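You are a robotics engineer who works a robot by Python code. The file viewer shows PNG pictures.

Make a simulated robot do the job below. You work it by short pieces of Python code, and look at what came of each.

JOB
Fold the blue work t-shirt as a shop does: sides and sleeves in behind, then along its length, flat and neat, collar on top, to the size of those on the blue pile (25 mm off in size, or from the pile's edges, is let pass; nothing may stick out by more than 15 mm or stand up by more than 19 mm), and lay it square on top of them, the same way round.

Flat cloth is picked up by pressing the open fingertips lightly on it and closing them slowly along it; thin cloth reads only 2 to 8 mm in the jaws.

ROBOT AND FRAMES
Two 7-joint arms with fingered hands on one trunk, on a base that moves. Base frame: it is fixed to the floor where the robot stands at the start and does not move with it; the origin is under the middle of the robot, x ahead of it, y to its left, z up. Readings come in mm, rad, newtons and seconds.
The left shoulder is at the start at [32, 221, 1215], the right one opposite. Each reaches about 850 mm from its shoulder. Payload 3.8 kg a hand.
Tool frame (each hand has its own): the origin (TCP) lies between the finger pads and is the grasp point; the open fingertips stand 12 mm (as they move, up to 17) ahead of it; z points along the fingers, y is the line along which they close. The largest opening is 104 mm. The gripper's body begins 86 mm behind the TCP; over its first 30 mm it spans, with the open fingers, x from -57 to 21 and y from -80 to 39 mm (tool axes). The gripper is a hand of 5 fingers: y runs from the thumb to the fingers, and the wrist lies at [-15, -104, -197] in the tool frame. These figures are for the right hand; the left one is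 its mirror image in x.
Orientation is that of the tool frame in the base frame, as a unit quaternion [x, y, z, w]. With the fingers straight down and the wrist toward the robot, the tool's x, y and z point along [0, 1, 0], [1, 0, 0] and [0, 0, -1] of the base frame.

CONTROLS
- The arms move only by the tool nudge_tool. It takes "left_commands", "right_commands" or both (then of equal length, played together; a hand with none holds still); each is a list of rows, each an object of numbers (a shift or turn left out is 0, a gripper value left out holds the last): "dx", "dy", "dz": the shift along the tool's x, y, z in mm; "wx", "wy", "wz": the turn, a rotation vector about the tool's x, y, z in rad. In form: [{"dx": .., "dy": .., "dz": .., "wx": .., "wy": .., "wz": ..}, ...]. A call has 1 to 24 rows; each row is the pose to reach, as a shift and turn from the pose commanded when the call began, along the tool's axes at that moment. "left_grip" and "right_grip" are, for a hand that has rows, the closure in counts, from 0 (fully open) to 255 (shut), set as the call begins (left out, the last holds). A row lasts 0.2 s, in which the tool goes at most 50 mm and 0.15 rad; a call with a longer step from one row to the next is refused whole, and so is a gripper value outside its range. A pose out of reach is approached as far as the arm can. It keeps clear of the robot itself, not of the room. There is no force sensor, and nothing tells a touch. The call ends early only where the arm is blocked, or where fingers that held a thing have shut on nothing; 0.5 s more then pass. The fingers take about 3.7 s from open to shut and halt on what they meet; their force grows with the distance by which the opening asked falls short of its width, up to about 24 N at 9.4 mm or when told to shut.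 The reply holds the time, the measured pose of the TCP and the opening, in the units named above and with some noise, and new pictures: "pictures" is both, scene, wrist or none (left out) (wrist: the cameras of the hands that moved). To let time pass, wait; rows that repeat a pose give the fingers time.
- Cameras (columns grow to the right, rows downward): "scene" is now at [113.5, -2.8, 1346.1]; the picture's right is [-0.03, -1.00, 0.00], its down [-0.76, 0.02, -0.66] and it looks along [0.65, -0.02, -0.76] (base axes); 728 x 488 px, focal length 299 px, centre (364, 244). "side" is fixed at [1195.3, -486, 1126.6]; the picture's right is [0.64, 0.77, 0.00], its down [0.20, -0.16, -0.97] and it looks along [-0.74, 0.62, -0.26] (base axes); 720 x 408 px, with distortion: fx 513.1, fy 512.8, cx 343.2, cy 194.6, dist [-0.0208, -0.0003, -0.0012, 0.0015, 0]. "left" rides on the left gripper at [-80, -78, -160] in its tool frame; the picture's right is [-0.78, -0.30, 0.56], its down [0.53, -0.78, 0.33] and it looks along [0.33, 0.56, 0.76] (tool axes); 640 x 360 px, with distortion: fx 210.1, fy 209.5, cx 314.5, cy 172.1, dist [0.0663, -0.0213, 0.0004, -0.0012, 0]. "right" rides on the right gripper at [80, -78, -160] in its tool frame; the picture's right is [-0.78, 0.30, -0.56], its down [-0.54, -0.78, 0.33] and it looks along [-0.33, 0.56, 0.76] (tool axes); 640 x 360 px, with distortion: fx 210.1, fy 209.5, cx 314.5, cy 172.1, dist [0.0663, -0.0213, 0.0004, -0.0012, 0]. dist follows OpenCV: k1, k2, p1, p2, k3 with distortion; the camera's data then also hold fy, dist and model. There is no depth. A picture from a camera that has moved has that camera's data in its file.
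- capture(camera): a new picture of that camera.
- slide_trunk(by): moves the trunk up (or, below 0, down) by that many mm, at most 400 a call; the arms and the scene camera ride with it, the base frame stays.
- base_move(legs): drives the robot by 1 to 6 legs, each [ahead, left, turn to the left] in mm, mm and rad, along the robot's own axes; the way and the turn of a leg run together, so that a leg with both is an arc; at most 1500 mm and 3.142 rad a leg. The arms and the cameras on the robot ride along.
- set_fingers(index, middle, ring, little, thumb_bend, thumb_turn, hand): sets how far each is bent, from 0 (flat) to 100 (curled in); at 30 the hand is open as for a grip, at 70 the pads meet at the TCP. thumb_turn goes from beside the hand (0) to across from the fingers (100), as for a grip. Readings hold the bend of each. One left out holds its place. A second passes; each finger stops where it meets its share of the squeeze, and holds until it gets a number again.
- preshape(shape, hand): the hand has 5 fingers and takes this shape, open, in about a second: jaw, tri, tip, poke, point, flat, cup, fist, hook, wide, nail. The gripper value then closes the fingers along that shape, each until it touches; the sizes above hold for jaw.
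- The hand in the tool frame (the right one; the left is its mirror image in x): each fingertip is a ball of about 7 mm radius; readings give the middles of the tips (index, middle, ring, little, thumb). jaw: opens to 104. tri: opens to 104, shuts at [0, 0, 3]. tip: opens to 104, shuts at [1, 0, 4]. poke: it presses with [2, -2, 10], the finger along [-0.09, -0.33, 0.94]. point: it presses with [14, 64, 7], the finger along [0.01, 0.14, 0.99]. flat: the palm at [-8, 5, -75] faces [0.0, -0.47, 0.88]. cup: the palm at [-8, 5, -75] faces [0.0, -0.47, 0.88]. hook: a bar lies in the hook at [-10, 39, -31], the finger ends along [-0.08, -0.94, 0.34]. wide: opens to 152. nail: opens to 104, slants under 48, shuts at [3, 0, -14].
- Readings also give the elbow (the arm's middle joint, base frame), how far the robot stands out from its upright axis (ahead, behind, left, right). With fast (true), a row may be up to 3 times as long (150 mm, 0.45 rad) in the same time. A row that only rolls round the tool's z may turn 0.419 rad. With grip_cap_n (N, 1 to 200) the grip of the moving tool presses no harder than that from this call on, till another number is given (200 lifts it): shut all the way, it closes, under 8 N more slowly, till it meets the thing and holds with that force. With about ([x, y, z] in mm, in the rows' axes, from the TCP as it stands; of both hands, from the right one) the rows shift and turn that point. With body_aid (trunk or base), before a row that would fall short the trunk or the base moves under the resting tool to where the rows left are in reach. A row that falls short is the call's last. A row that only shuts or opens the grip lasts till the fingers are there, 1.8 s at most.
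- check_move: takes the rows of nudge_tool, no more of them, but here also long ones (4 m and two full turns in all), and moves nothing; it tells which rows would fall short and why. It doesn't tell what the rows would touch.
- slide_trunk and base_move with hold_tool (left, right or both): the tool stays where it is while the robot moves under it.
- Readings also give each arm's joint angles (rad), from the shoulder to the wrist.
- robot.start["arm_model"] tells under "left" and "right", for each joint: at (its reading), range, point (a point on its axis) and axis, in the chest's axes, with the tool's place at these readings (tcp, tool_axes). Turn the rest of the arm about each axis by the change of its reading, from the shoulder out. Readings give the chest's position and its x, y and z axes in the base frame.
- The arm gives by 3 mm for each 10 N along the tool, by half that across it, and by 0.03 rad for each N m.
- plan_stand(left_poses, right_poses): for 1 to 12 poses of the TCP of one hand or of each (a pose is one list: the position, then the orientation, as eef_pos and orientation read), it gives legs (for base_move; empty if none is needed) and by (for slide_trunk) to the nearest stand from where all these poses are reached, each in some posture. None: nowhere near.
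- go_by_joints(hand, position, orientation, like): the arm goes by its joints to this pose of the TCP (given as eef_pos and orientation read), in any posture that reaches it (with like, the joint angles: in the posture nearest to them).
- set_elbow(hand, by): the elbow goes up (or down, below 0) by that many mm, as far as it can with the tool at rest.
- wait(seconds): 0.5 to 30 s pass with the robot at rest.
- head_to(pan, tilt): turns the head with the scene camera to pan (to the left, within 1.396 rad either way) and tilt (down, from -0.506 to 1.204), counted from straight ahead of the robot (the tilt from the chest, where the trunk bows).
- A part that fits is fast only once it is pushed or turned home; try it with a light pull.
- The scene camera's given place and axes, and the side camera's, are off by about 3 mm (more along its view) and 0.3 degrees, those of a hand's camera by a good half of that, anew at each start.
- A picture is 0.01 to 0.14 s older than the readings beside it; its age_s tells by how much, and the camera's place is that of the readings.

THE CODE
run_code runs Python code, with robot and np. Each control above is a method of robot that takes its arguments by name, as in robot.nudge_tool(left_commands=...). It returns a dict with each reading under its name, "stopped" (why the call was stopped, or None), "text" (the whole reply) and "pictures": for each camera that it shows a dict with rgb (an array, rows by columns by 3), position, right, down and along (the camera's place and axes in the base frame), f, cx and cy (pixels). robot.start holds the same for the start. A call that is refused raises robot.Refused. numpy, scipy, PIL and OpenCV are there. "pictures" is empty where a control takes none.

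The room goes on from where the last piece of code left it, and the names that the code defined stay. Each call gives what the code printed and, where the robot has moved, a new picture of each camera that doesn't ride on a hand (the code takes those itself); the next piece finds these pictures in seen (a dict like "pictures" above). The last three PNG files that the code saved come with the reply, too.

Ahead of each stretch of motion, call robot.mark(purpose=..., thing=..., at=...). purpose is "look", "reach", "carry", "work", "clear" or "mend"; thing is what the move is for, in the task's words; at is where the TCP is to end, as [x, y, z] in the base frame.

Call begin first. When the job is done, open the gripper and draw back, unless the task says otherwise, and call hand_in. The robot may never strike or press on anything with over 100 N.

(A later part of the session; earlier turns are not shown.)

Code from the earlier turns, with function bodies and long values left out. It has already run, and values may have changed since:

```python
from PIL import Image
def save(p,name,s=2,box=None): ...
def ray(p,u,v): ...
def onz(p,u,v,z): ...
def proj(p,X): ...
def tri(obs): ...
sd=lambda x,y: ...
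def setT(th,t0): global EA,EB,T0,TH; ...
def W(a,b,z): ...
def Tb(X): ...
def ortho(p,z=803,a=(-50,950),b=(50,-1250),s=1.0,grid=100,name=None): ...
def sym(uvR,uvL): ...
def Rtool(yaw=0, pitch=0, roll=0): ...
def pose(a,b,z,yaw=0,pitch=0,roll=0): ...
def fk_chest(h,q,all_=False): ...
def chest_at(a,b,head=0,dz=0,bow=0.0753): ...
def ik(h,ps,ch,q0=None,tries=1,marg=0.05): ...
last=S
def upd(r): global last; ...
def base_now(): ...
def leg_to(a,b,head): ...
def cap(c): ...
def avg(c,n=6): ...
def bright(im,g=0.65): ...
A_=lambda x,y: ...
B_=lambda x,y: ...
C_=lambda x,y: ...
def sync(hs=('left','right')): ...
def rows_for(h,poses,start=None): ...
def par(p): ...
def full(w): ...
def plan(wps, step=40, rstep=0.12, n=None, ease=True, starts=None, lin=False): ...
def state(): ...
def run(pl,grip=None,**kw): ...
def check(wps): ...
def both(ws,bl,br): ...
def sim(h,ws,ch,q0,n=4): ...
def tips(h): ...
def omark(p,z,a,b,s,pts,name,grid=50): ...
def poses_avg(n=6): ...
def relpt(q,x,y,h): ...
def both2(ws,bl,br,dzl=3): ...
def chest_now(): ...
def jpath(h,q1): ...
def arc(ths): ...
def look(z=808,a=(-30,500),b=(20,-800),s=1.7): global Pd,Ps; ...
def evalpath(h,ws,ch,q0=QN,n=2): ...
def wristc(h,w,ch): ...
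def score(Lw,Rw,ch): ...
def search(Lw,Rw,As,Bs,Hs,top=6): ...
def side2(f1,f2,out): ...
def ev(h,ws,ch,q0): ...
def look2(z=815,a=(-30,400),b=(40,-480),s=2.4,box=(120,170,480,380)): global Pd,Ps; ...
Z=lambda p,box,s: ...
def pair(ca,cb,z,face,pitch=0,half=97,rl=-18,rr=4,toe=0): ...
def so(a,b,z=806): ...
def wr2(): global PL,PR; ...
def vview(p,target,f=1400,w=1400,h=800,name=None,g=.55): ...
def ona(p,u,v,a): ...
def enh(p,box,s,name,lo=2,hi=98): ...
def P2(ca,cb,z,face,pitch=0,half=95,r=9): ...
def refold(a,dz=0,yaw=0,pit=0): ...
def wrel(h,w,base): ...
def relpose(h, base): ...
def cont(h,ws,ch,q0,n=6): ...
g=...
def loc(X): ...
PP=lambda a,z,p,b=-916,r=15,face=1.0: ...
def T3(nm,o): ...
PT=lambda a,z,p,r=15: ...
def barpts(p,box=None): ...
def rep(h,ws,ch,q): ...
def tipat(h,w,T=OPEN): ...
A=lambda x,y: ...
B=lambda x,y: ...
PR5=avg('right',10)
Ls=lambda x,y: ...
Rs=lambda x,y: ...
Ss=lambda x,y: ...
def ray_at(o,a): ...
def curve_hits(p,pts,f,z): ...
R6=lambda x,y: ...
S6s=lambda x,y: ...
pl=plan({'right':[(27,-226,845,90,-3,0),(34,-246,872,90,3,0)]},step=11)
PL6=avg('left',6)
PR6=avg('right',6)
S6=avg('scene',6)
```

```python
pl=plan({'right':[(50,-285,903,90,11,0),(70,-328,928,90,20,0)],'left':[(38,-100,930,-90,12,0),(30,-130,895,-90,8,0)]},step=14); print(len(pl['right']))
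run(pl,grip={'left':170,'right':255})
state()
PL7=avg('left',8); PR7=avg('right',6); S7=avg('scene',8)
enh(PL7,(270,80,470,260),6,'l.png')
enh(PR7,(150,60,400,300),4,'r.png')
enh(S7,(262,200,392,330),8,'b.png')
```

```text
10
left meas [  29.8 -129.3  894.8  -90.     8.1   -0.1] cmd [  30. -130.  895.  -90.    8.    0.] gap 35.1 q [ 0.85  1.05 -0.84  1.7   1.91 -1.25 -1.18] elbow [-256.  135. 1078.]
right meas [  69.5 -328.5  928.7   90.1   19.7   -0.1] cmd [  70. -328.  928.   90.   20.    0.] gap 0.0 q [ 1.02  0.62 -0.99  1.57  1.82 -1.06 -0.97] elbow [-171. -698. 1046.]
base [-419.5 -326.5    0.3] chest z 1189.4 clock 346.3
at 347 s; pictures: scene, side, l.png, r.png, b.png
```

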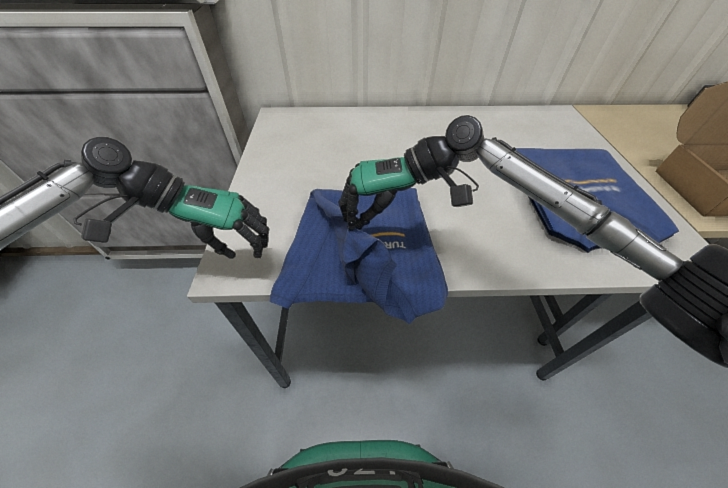

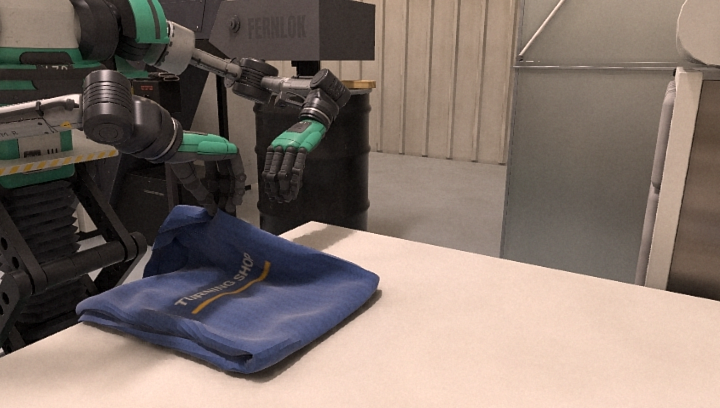

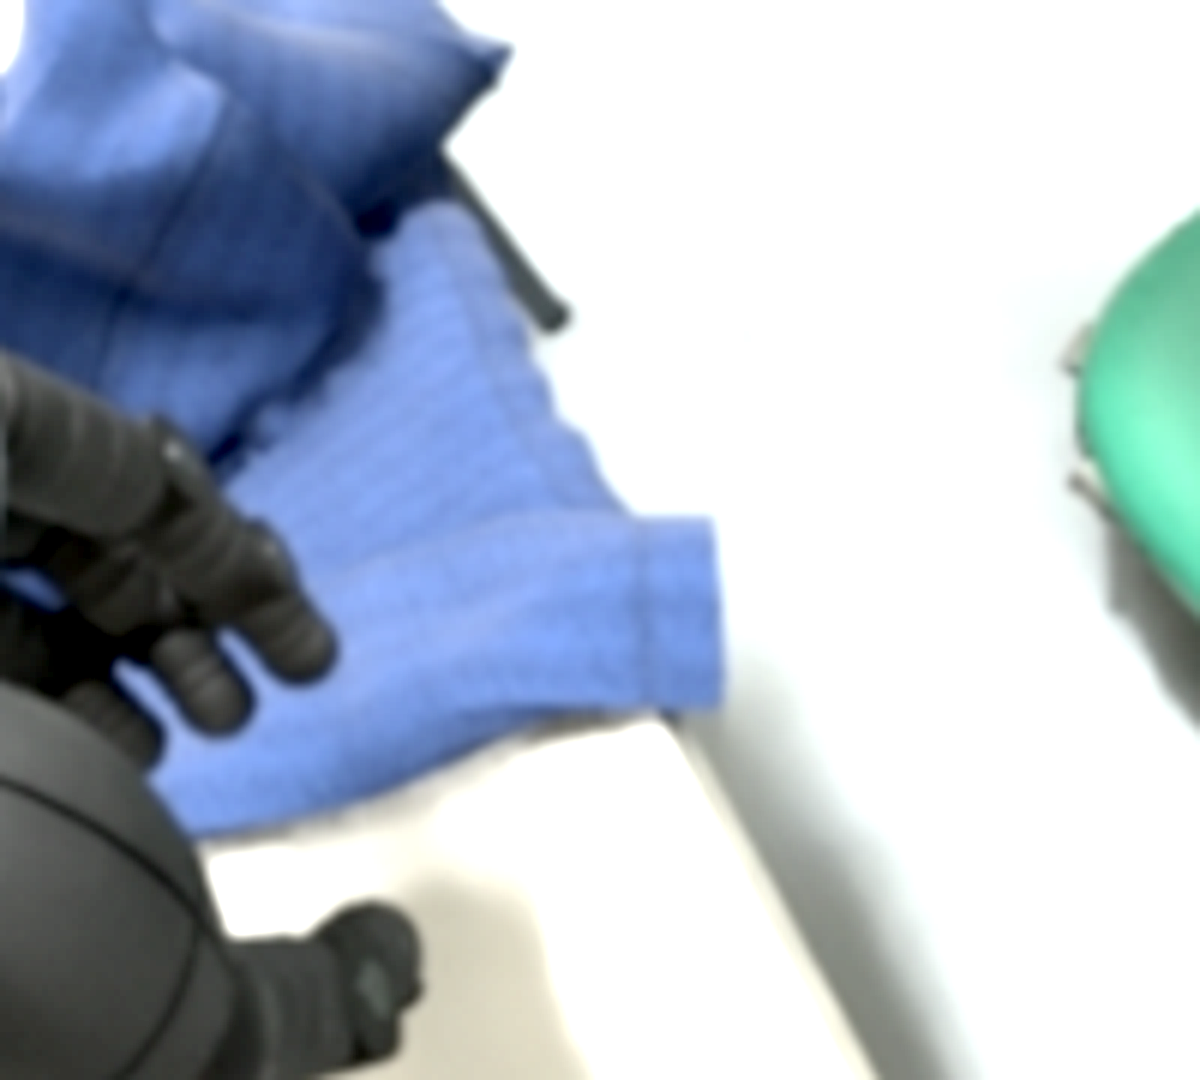

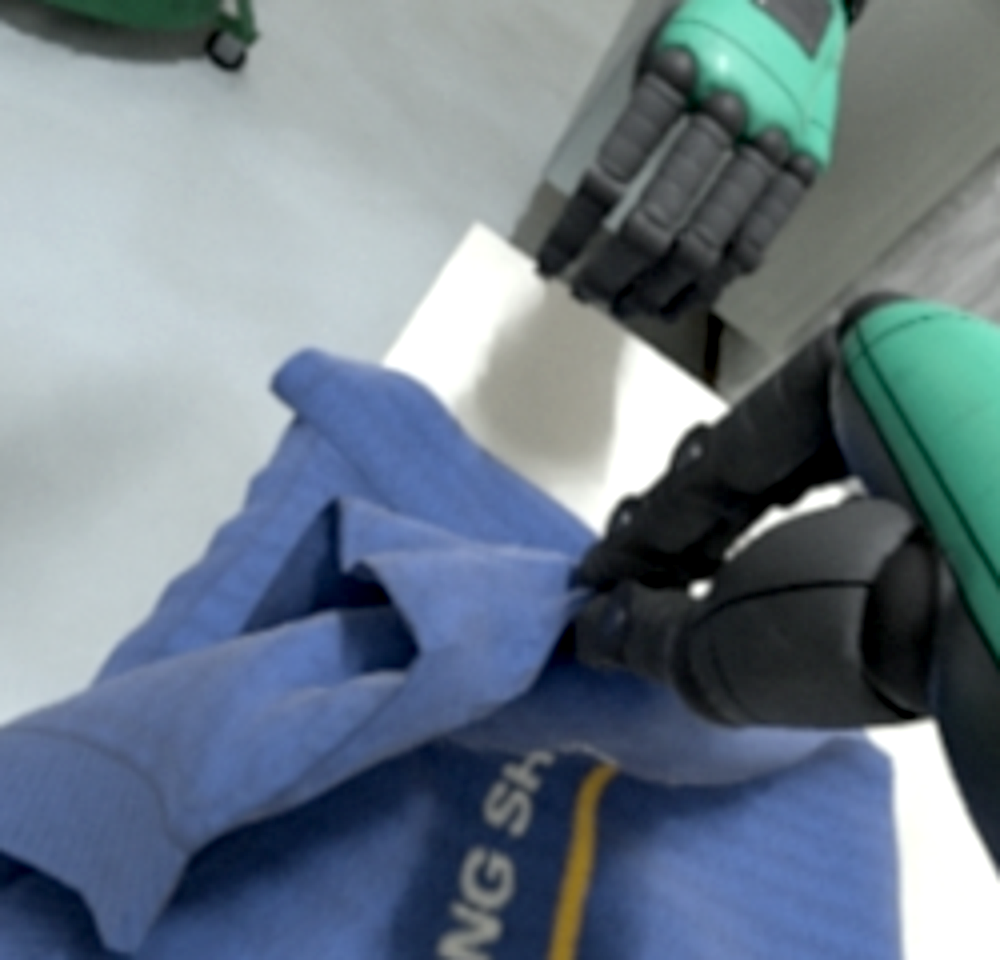

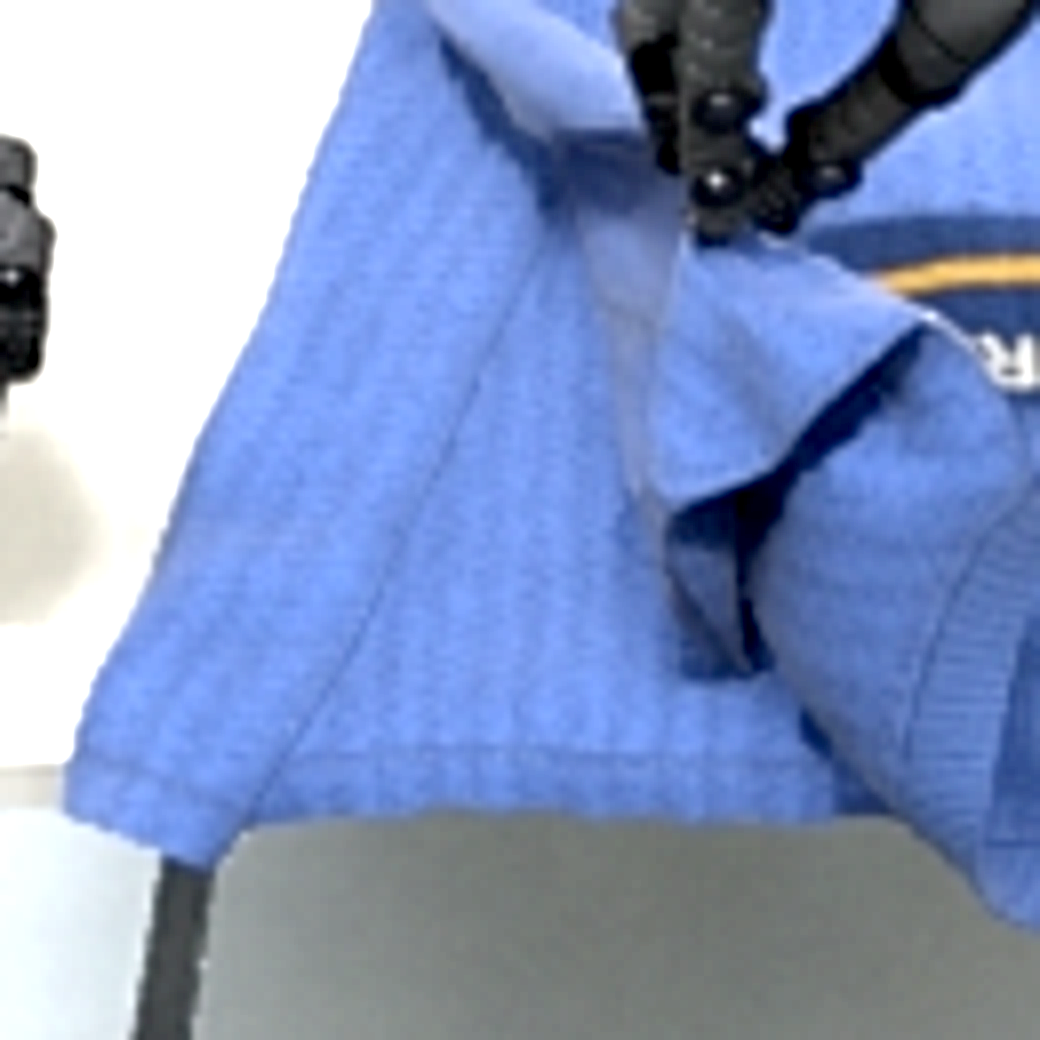

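```python
S7=avg('scene',12)
im=ortho(S7,z=806,a=(-70,320),b=(-130,-420),s=3,grid=50)
g=im.astype(float); lo,hi=np.percentile(g[...,2][(g[...,2]-g[...,0])>30],[2,99.5])
Image.fromarray(np.clip((g-np.array([15,30,lo-10]))*2.6,0,255).astype(np.uint8)).save('o.png')
S7s=lambda x,y:(S7,262+x/8-0.5,200+y/8-0.5); L7=lambda x,y:(PL7,270+x/6-0.5,80+y/6-0.5); R7=lambda x,y:(PR7,150+x/4-0.5,60+y/4-0.5)
print('free edge scene',np.round(curve_hits(S7,[(208,868),(245,820),(300,740),(350,640),(400,545),(450,440),(500,320),(540,235)],S7s,805)[:,:2]).tolist())
print('loop scene',np.round(curve_hits(S7,[(66,808),(75,740),(100,665),(150,580),(190,470),(255,320),(310,160),(372,10)],S7s,805)[:,:2]).tolist())
for z in (806,810,814):
  print(z,'free edge left',np.round(curve_hits(PL7,[(710,520),(640,518),(560,510),(480,530),(400,552),(330,575)],L7,z)[:,:2]).tolist())
  print(z,'free edge right',np.round(curve_hits(PR7,[(272,385),(298,412),(330,440),(360,475),(395,510)],R7,z)[:,:2]).tolist())
  print(z,'loop left',np.round(curve_hits(PL7,[(722,706),(650,706),(550,715),(450,765),(330,810),(200,835)],L7,z)[:,:2]).tolist())
  print(z,'loop right',np.round(curve_hits(PR7,[(310,348),(385,367),(425,385),(465,435),(520,480),(590,535)],R7,z)[:,:2]).tolist())
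```

```text
Traceback (most recent call last):
  File "code145", line 3, in <module>
    g=im.astype(float); lo,hi=np.percentile(g[...,2][(g[...,2]-g[...,0])>30],[2,99.5])
      ^^^^^^^^^
AttributeError: 'Image' object has no attribute 'astype'
at 347 s; pictures: none, as the robot has not moved
```

```python
g=np.array(im).astype(float)
Image.fromarray(np.clip((g-np.array([15,30,60]))*2.6,0,255).astype(np.uint8)).save('o.png')
S7s=lambda x,y:(S7,262+x/8-0.5,200+y/8-0.5); L7=lambda x,y:(PL7,270+x/6-0.5,80+y/6-0.5); R7=lambda x,y:(PR7,150+x/4-0.5,60+y/4-0.5)
print('free edge scene',np.round(curve_hits(S7,[(208,868),(245,820),(300,740),(350,640),(400,545),(450,440),(500,320),(540,235)],S7s,805)[:,:2]).tolist())
print('loop scene',np.round(curve_hits(S7,[(66,808),(75,740),(100,665),(150,580),(190,470),(255,320),(310,160),(372,10)],S7s,805)[:,:2]).tolist())
for z in (806,810,814):
  print(z,'free edge left',np.round(curve_hits(PL7,[(710,520),(640,518),(560,510),(480,530),(400,552),(330,575)],L7,z)[:,:2]).tolist())
  print(z,'free edge right',np.round(curve_hits(PR7,[(272,385),(298,412),(330,440),(360,475),(395,510)],R7,z)[:,:2]).tolist())
  print(z,'loop left',np.round(curve_hits(PL7,[(722,706),(650,706),(550,715),(450,765),(330,810),(200,835)],L7,z)[:,:2]).tolist())
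  print(z,'loop right',np.round(curve_hits(PR7,[(310,348),(385,367),(425,385),(465,435),(520,480),(590,535)],R7,z)[:,:2]).tolist())
```

```text
free edge scene [[-29.0, -198.0], [-17.0, -205.0], [4.0, -216.0], [33.0, -225.0], [62.0, -236.0], [96.0, -246.0], [138.0, -257.0], [169.0, -267.0]]
loop scene [[-13.0, -162.0], [6.0, -161.0], [27.0, -164.0], [53.0, -172.0], [88.0, -178.0], [139.0, -189.0], [201.0, -198.0], [266.0, -211.0]]
806 free edge left [[-35.0, -194.0], [-23.0, -204.0], [-8.0, -218.0], [11.0, -227.0], [32.0, -235.0], [53.0, -242.0]]
806 free edge right [[-28.0, -204.0], [-15.0, -209.0], [-0.0, -213.0], [16.0, -221.0], [33.0, -228.0]]
806 loop left [[-18.0, -155.0], [-6.0, -162.0], [14.0, -172.0], [40.0, -174.0], [72.0, -180.0], [109.0, -193.0]]
806 loop right [[-25.0, -175.0], [2.0, -160.0], [20.0, -155.0], [45.0, -169.0], [76.0, -175.0], [116.0, -182.0]]
810 free edge left [[-36.0, -191.0], [-24.0, -201.0], [-9.0, -215.0], [10.0, -223.0], [31.0, -231.0], [51.0, -238.0]]
810 free edge right [[-27.0, -208.0], [-15.0, -213.0], [-0.0, -217.0], [15.0, -225.0], [32.0, -231.0]]
810 loop left [[-19.0, -152.0], [-7.0, -160.0], [13.0, -170.0], [38.0, -171.0], [70.0, -177.0], [107.0, -190.0]]
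810 loop right [[-25.0, -179.0], [2.0, -164.0], [20.0, -160.0], [45.0, -174.0], [75.0, -180.0], [114.0, -186.0]]
814 free edge left [[-36.0, -188.0], [-24.0, -198.0], [-10.0, -212.0], [9.0, -220.0], [29.0, -228.0], [49.0, -235.0]]
814 free edge right [[-27.0, -212.0], [-15.0, -217.0], [-0.0, -221.0], [15.0, -229.0], [32.0, -235.0]]
814 loop left [[-19.0, -150.0], [-7.0, -158.0], [12.0, -167.0], [37.0, -169.0], [68.0, -175.0], [104.0, -187.0]]
814 loop right [[-25.0, -184.0], [2.0, -169.0], [19.0, -165.0], [44.0, -179.0], [73.0, -184.0], [112.0, -191.0]]
at 347 s; pictures: o.png
```

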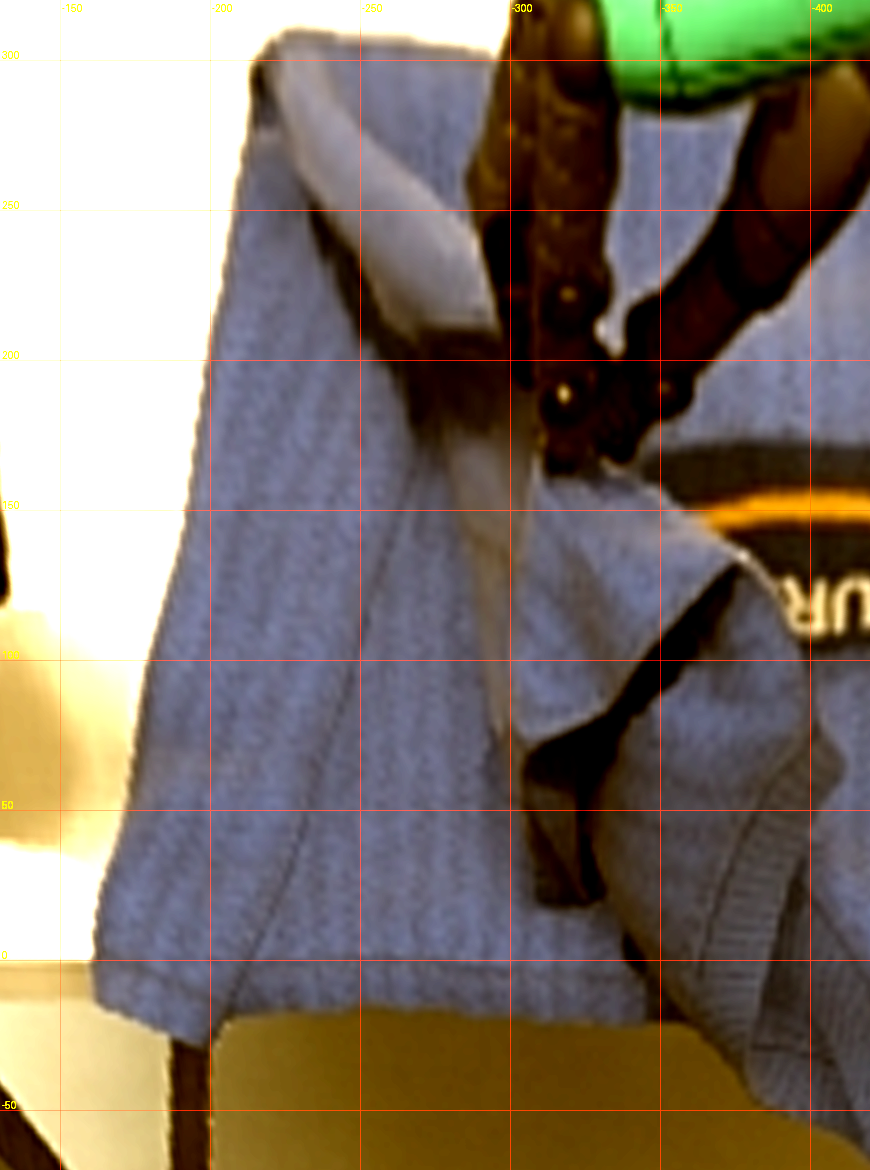

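```python
Lw=[(20,-180,865,-101,1,0),(15,-206,838,-108,-4,0)]
check({'left':Lw+[(15,-206,823,-108,-4,0),(9,-223,825,-108,-2,0),(8,-260,850,-98,20,0),(12,-300,828,-90,30,0)]})
robot.mark(purpose='mend',thing='left side flap of the blue work t-shirt',at=list(map(float,W(15,-206,823))))
pl=plan({'left':Lw},step=20); print(len(pl['left']))
run(pl,grip=163)
state(); print(np.round(tips('left'),1).tolist())
PL8=avg('left',8); PR8=avg('right',6); S8=avg('scene',8)
enh(PL8,(270,100,470,280),6,'l.png')
enh(PR8,(190,100,340,230),7,'r.png')
enh(S8,(252,220,362,320),9,'b.png')
```

```text
every row is in reach
left fingertips at the last pose, as now bent (base frame): [[474.0, -184.0, 837.0], [489.0, -178.0, 836.0], [505.0, -172.0, 839.0], [518.0, -163.0, 852.0], [466.0, -140.0, 813.0]]
7
left meas [  15.1 -205.5  838.4 -108.1   -4.    -0. ] cmd [  15. -206.  838. -108.   -4.    0.] gap 37.4 q [ 0.97  0.78 -1.06  1.66  1.62 -1.35 -1.19] elbow [-201.   80. 1052.]
right meas [  69.9 -328.2  928.7   90.    20.3   -0.2] cmd [  70. -328.  928.   90.   20.    0.] gap 0.0 q [ 1.02  0.62 -0.98  1.56  1.83 -1.06 -0.98] elbow [-171. -698. 1046.]
base [-419.4 -326.6    0.3] chest z 1190.0 clock 348.7
[[2.4, -227.2, 832.3], [17.8, -233.0, 832.6], [34.5, -238.5, 835.8], [47.0, -246.6, 849.0], [23.1, -179.0, 837.1]]
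at 349 s; pictures: scene, side, l.png, r.png, b.png
```

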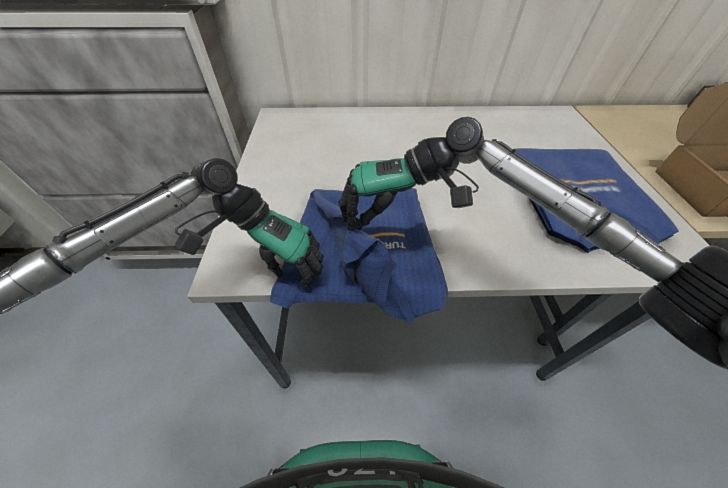

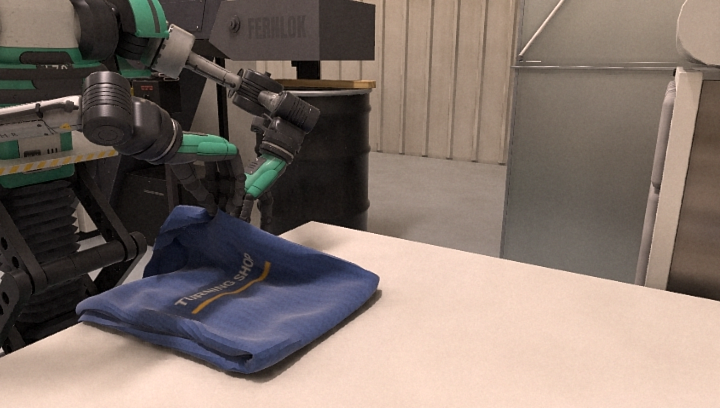

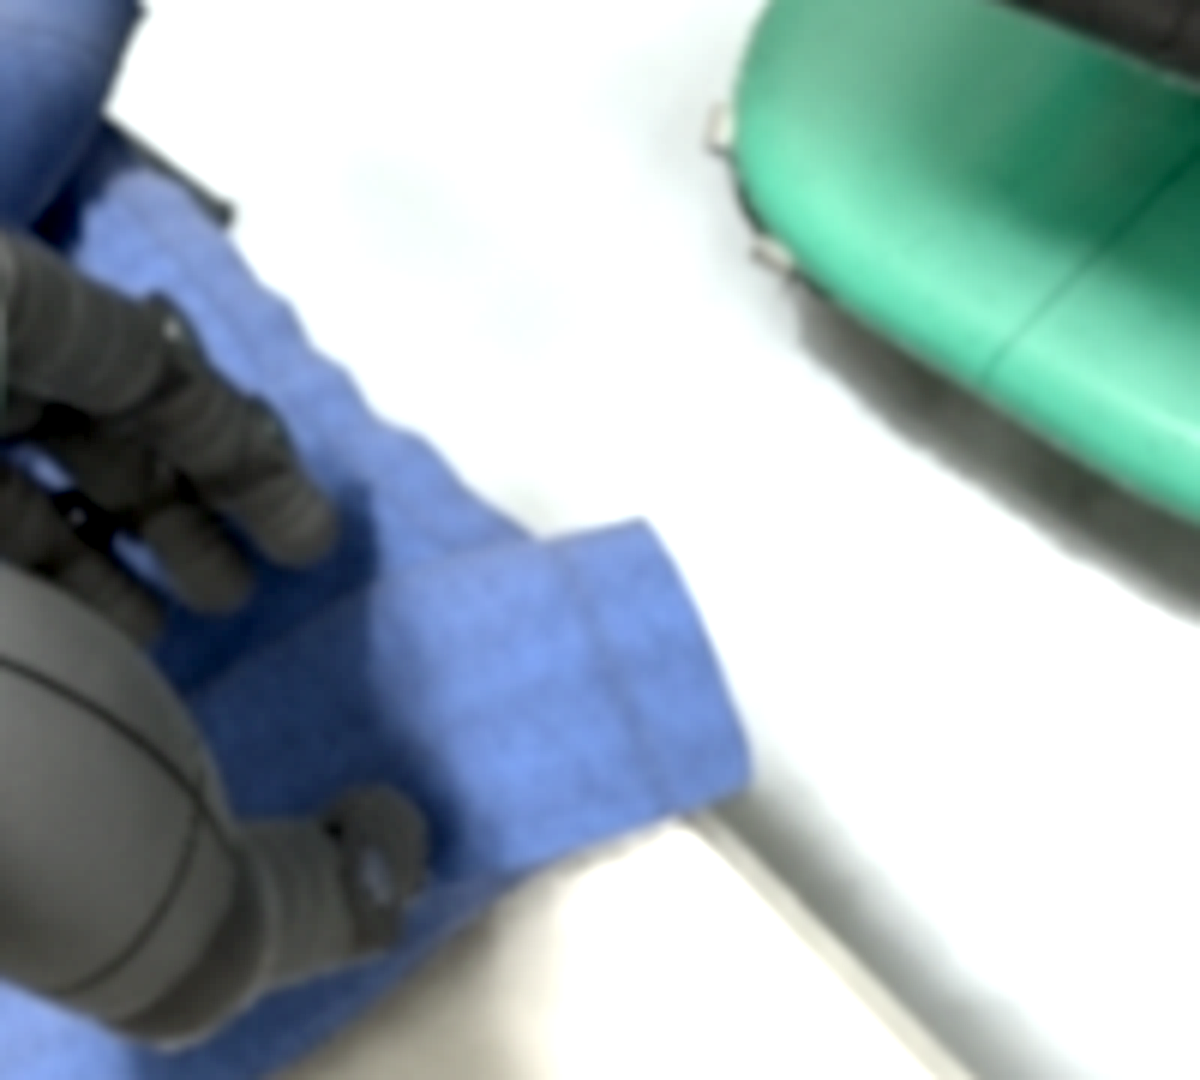

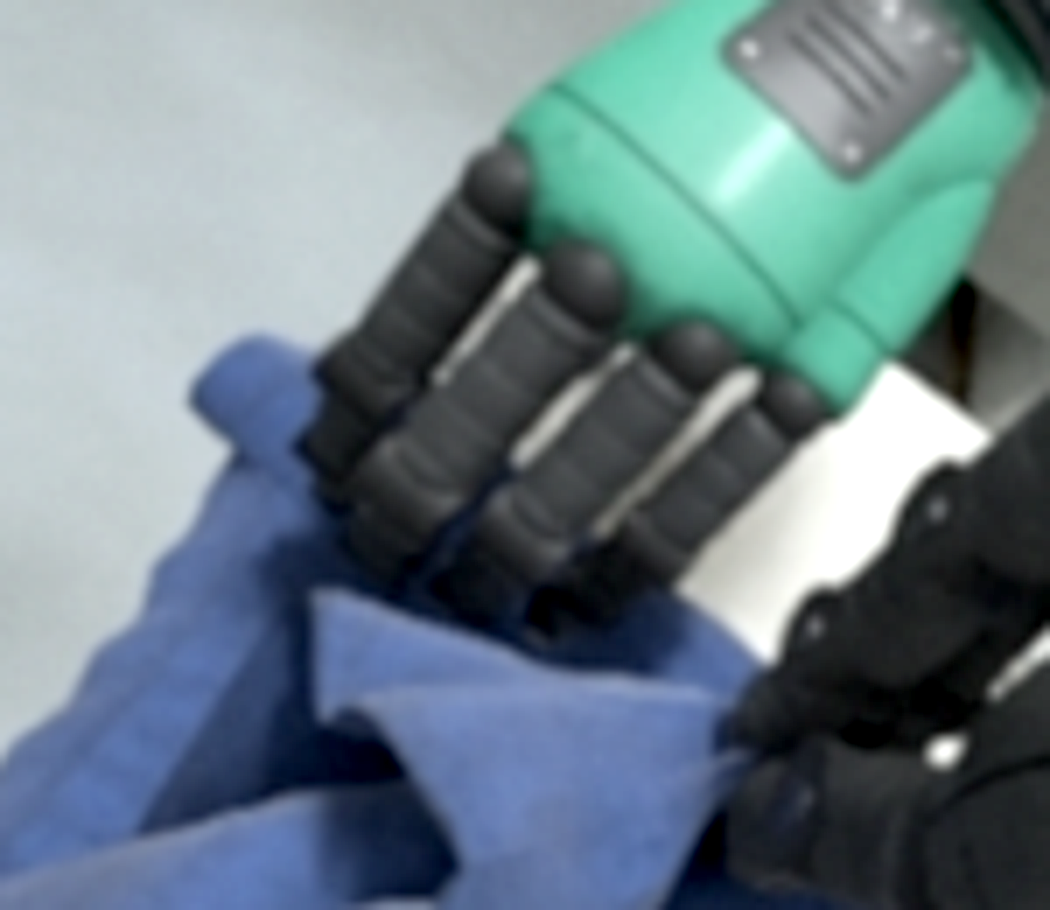

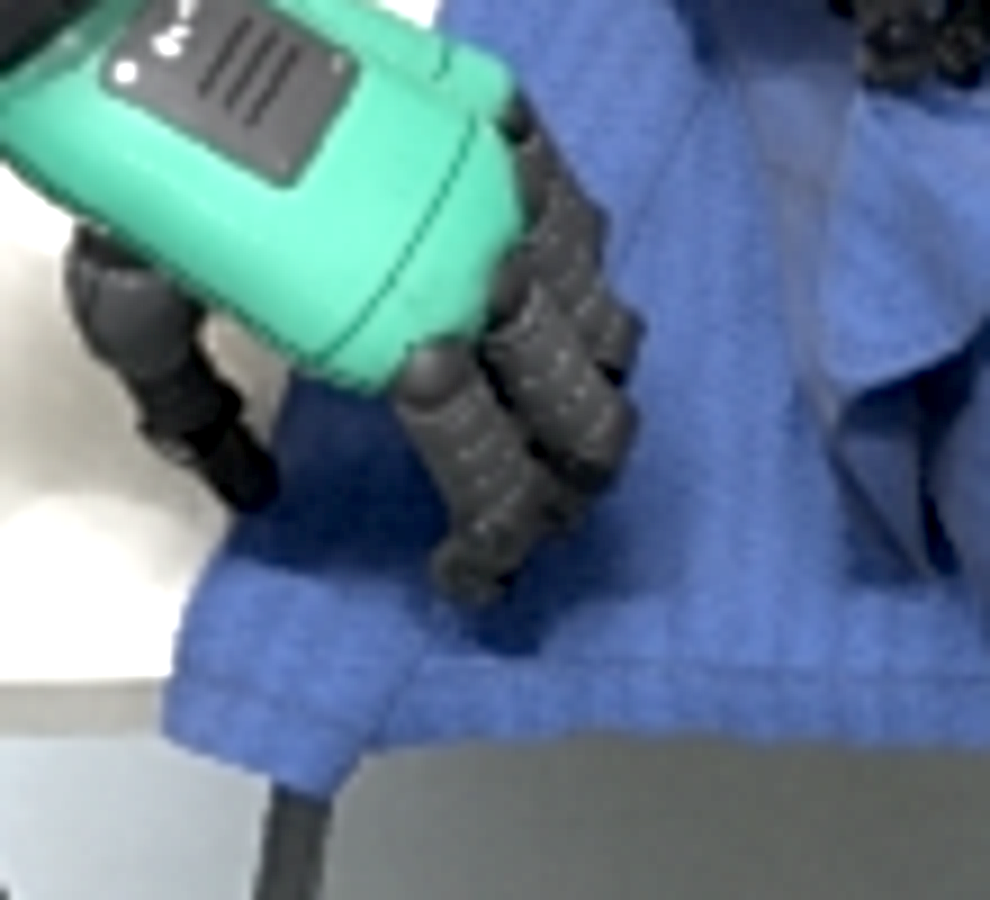

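```python
L8=lambda x,y:(PL8,270+x/6-0.5,100+y/6-0.5)
for z in (806,810,814):
  print(z,'free edge',np.round(curve_hits(PL8,[(643,518),(550,538),(440,560),(350,595),(270,640),(190,692)],L8,z)[:,:2]).tolist())
  print(z,'loop',np.round(curve_hits(PL8,[(750,785),(670,815),(540,872),(430,950),(300,1060)],L8,z)[:,:2]).tolist())
T3('flap corner',[L8(643,518),L7(711,519)])
T3('stitch x edge',[L8(553,540),L7(640,518)])
T3('table edge x loop',[L8(690,812),L7(662,710)])
for nm,k in (('index',0),('middle',1),('ring',2),('thumb',4)):
    t=tips('left')[k]; X=W(*t)
    print(nm,'left cam',np.round((np.array(proj(PL8,X))-[270,100]+0.5)*6),'scene',np.round((np.array(proj(S8,X))-[252,220]+0.5)*9))
# table edge in this camera
print([np.round(Tb(onz(*L8(x,y),z))) .tolist() for z in (802,805,808) for x,y in [(690,825),(810,948),(940,1078)]])
print([np.round(Tb(onz(*L7(x,y),z))) .tolist() for z in (802,805,808) for x,y in [(660,722),(765,900),(868,1078)]])
```

```text
806 free edge [[-34.0, -194.0], [-22.0, -203.0], [-6.0, -215.0], [10.0, -224.0], [28.0, -230.0], [47.0, -236.0]]
806 loop [[-15.0, -155.0], [-4.0, -160.0], [17.0, -168.0], [39.0, -172.0], [69.0, -175.0]]
810 free edge [[-34.0, -192.0], [-22.0, -201.0], [-6.0, -213.0], [9.0, -222.0], [26.0, -228.0], [45.0, -234.0]]
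810 loop [[-16.0, -154.0], [-4.0, -159.0], [16.0, -167.0], [38.0, -170.0], [67.0, -174.0]]
814 free edge [[-34.0, -190.0], [-22.0, -199.0], [-7.0, -211.0], [8.0, -220.0], [25.0, -226.0], [43.0, -231.0]]
814 loop [[-16.0, -154.0], [-5.0, -158.0], [15.0, -166.0], [36.0, -169.0], [64.0, -172.0]]
flap corner [ -35.  -193.   807.4] [[0.6, -0.7], [-0.6, 0.4]]
stitch x edge [ -23.1 -199.6  812.1] [[0.5, -0.6], [-0.5, 0.3]]
table edge x loop [  -7.8 -157.1  811.6] [[0.7, -0.7], [-0.6, 0.3]]
index left cam [[293. 518.]] scene [[460. 595.]]
middle left cam [[214. 564.]] scene [[495. 531.]]
ring left cam [[125. 612.]] scene [[525. 457.]]
thumb left cam [[375. 834.]] scene [[238. 505.]]
[[-4.0, -158.0, 802.0], [-4.0, -136.0, 802.0], [-4.0, -116.0, 802.0], [-5.0, -157.0, 805.0], [-5.0, -136.0, 805.0], [-5.0, -116.0, 805.0], [-5.0, -157.0, 808.0], [-5.0, -136.0, 808.0], [-5.0, -116.0, 808.0]]
[[-5.0, -160.0, 802.0], [-7.0, -119.0, 802.0], [-8.0, -86.0, 802.0], [-6.0, -159.0, 805.0], [-8.0, -118.0, 805.0], [-9.0, -85.0, 805.0], [-7.0, -157.0, 808.0], [-8.0, -116.0, 808.0], [-9.0, -84.0, 808.0]]
at 349 s; pictures: none, as the robot has not moved
```

```python
pl=plan({'left':[(14.5,-207.5,824,-108,-4,0)]},n=4)
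run(pl)
print(np.round(tips('left'),1).tolist(), last['left_bend'])
PL8=avg('left',5); enh(PL8,(270,100,470,280),5,'l0.png')
pl=plan({'left':[(11.5,-217,824,-108,-4,0)]},n=4,ease=False)
run(pl,grip=205)
state(); print(np.round(tips('left'),1).tolist(), last['left_bend'])
PL8=avg('left',8); S8=avg('scene',8)
enh(PL8,(270,100,470,280),5,'l.png')
enh(S8,(252,220,362,320),9,'b.png')
```

```text
[[1.8, -228.5, 818.1], [17.3, -234.3, 818.5], [34.0, -239.7, 821.7], [46.5, -247.8, 834.9], [22.4, -180.3, 822.9]] [56.0, 55.0, 55.0, 56.0, 55.0, 100.0]
left meas [  11.6 -216.   823.7 -108.    -3.9    0.1] cmd [  11.5 -217.   824.  -108.    -4.     0. ] gap 17.6 q [ 0.95  0.76 -1.08  1.65  1.6  -1.32 -1.19] elbow [-201.   74. 1044.]
right meas [  69.7 -328.1  928.4   90.1   20.2   -0.1] cmd [  70. -328.  928.   90.   20.    0.] gap 0.0 q [ 1.02  0.62 -0.98  1.56  1.83 -1.06 -0.98] elbow [-171. -698. 1046.]
base [-419.4 -326.6    0.3] chest z 1189.9 clock 351.7
[[3.5, -223.9, 821.4], [17.9, -231.3, 820.4], [34.2, -235.8, 822.4], [47.7, -243.2, 835.4], [12.0, -210.6, 824.8]] [70.0, 67.0, 66.0, 66.0, 65.0, 100.0]
at 353 s; pictures: scene, side, l0.png, l.png, b.png
```

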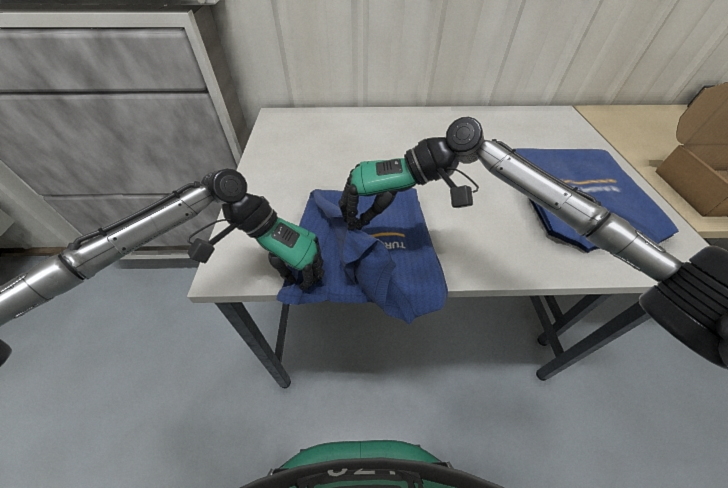

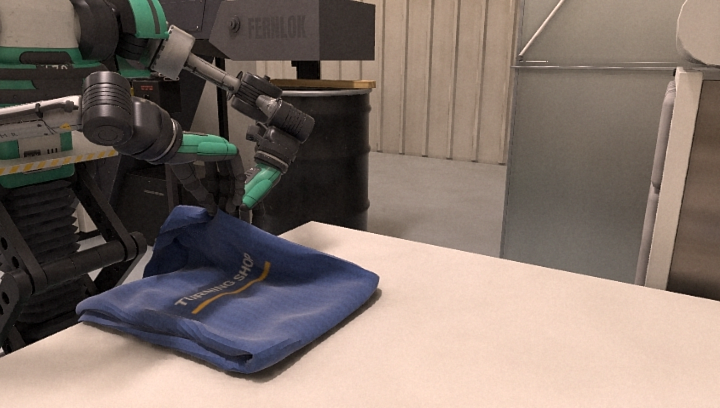

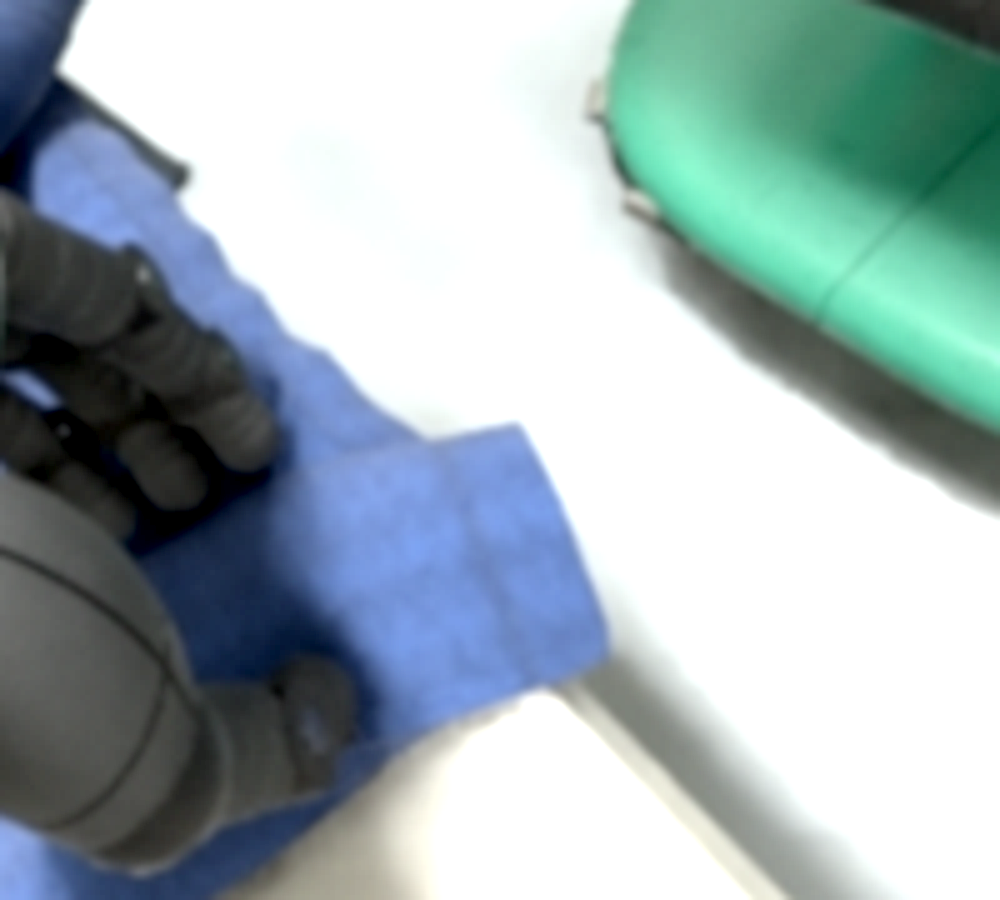

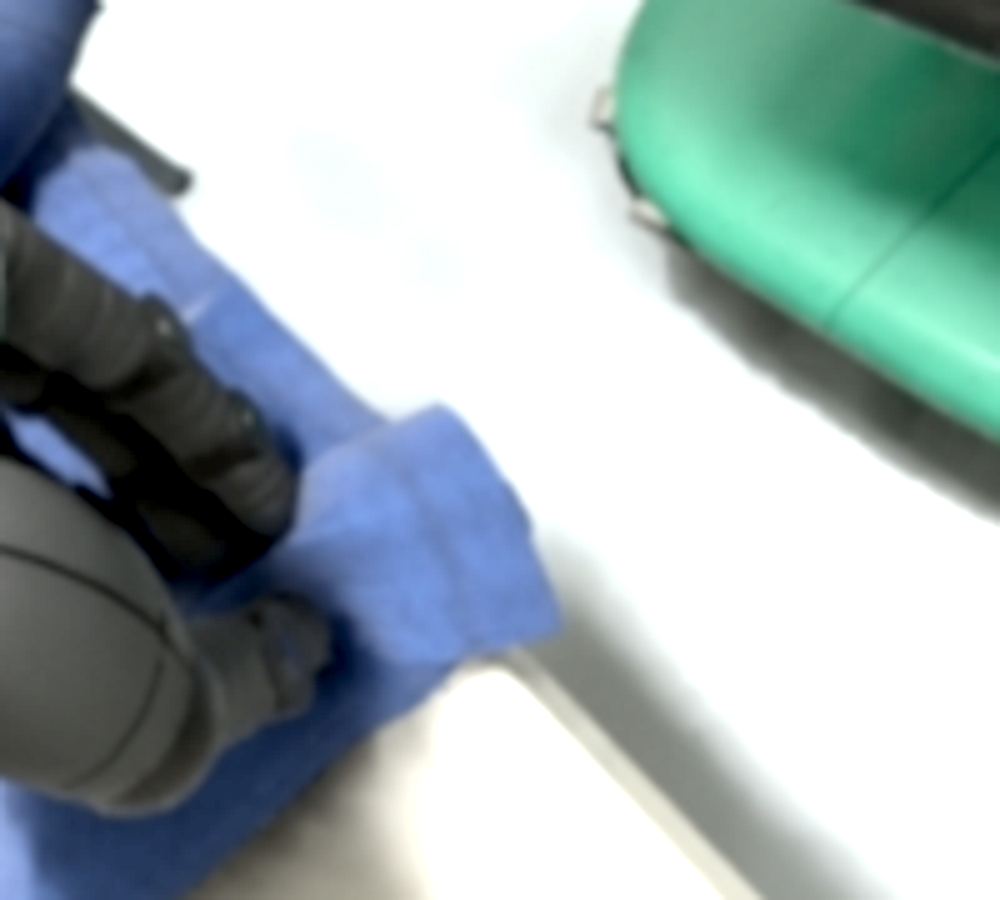

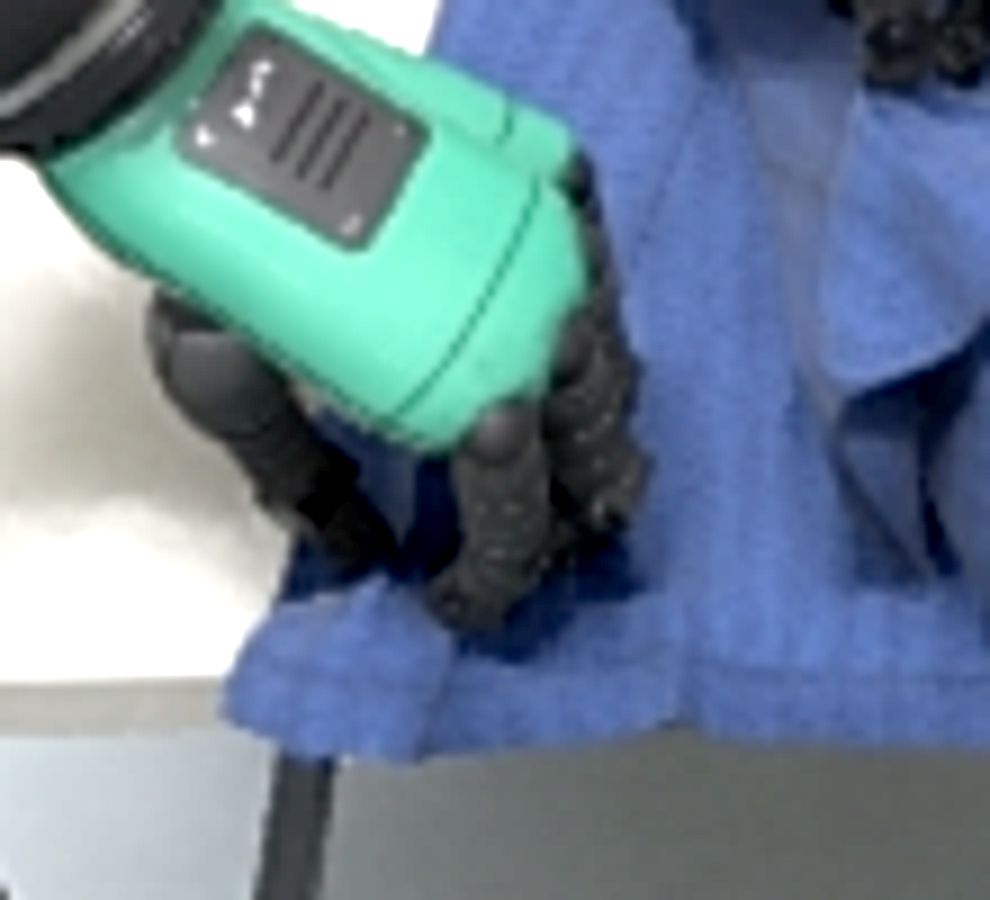

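```python
pl=plan({'left':[(11,-219,825.5,-108,-3,0)]},n=4,ease=False)
run(pl,grip=255)
print(np.round(tips('left'),1).tolist(), last['left_bend'])
robot.mark(purpose='mend',thing='left side flap of the blue work t-shirt',at=list(map(float,W(12,-295,828))))
pl=plan({'left':[(10,-226,837,-106,2,0),(9,-246,850,-101,11,0)]},step=9); print(len(pl['left']))
run(pl)
state(); print(np.round(tips('left'),1).tolist(), last['left_bend'])
PL8=avg('left',8); S8=avg('scene',8)
enh(PL8,(270,100,470,280),5,'l.png')
enh(S8,(252,210,372,320),9,'b.png')
```

```text
[[0.4, -222.0, 821.4], [20.0, -227.0, 822.7], [36.5, -230.0, 823.8], [49.3, -235.3, 837.2], [12.2, -217.0, 826.5]] [70.0, 71.0, 71.0, 71.0, 70.0, 100.0]
7
left meas [   8.1 -245.8  850.1 -100.7   10.9   -0. ] cmd [   9. -246.  850. -101.   11.    0.] gap 0.0 q [ 0.85  0.78 -0.96  1.67  1.78 -1.22 -1.19] elbow [-218.   80. 1033.]
right meas [  69.7 -328.1  928.4   90.1   20.2   -0.1] cmd [  70. -328.  928.   90.   20.    0.] gap 0.0 q [ 1.02  0.62 -0.98  1.56  1.83 -1.06 -0.98] elbow [-171. -698. 1046.]
base [-419.4 -326.6    0.3] chest z 1189.9 clock 357.1
[[0.2, -252.3, 846.2], [19.4, -254.8, 847.2], [35.3, -250.7, 850.7], [49.4, -253.0, 862.9], [10.1, -246.7, 850.1]] [68.0, 70.0, 72.0, 72.0, 74.0, 100.0]
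at 357 s; pictures: scene, side, l.png, b.png
```

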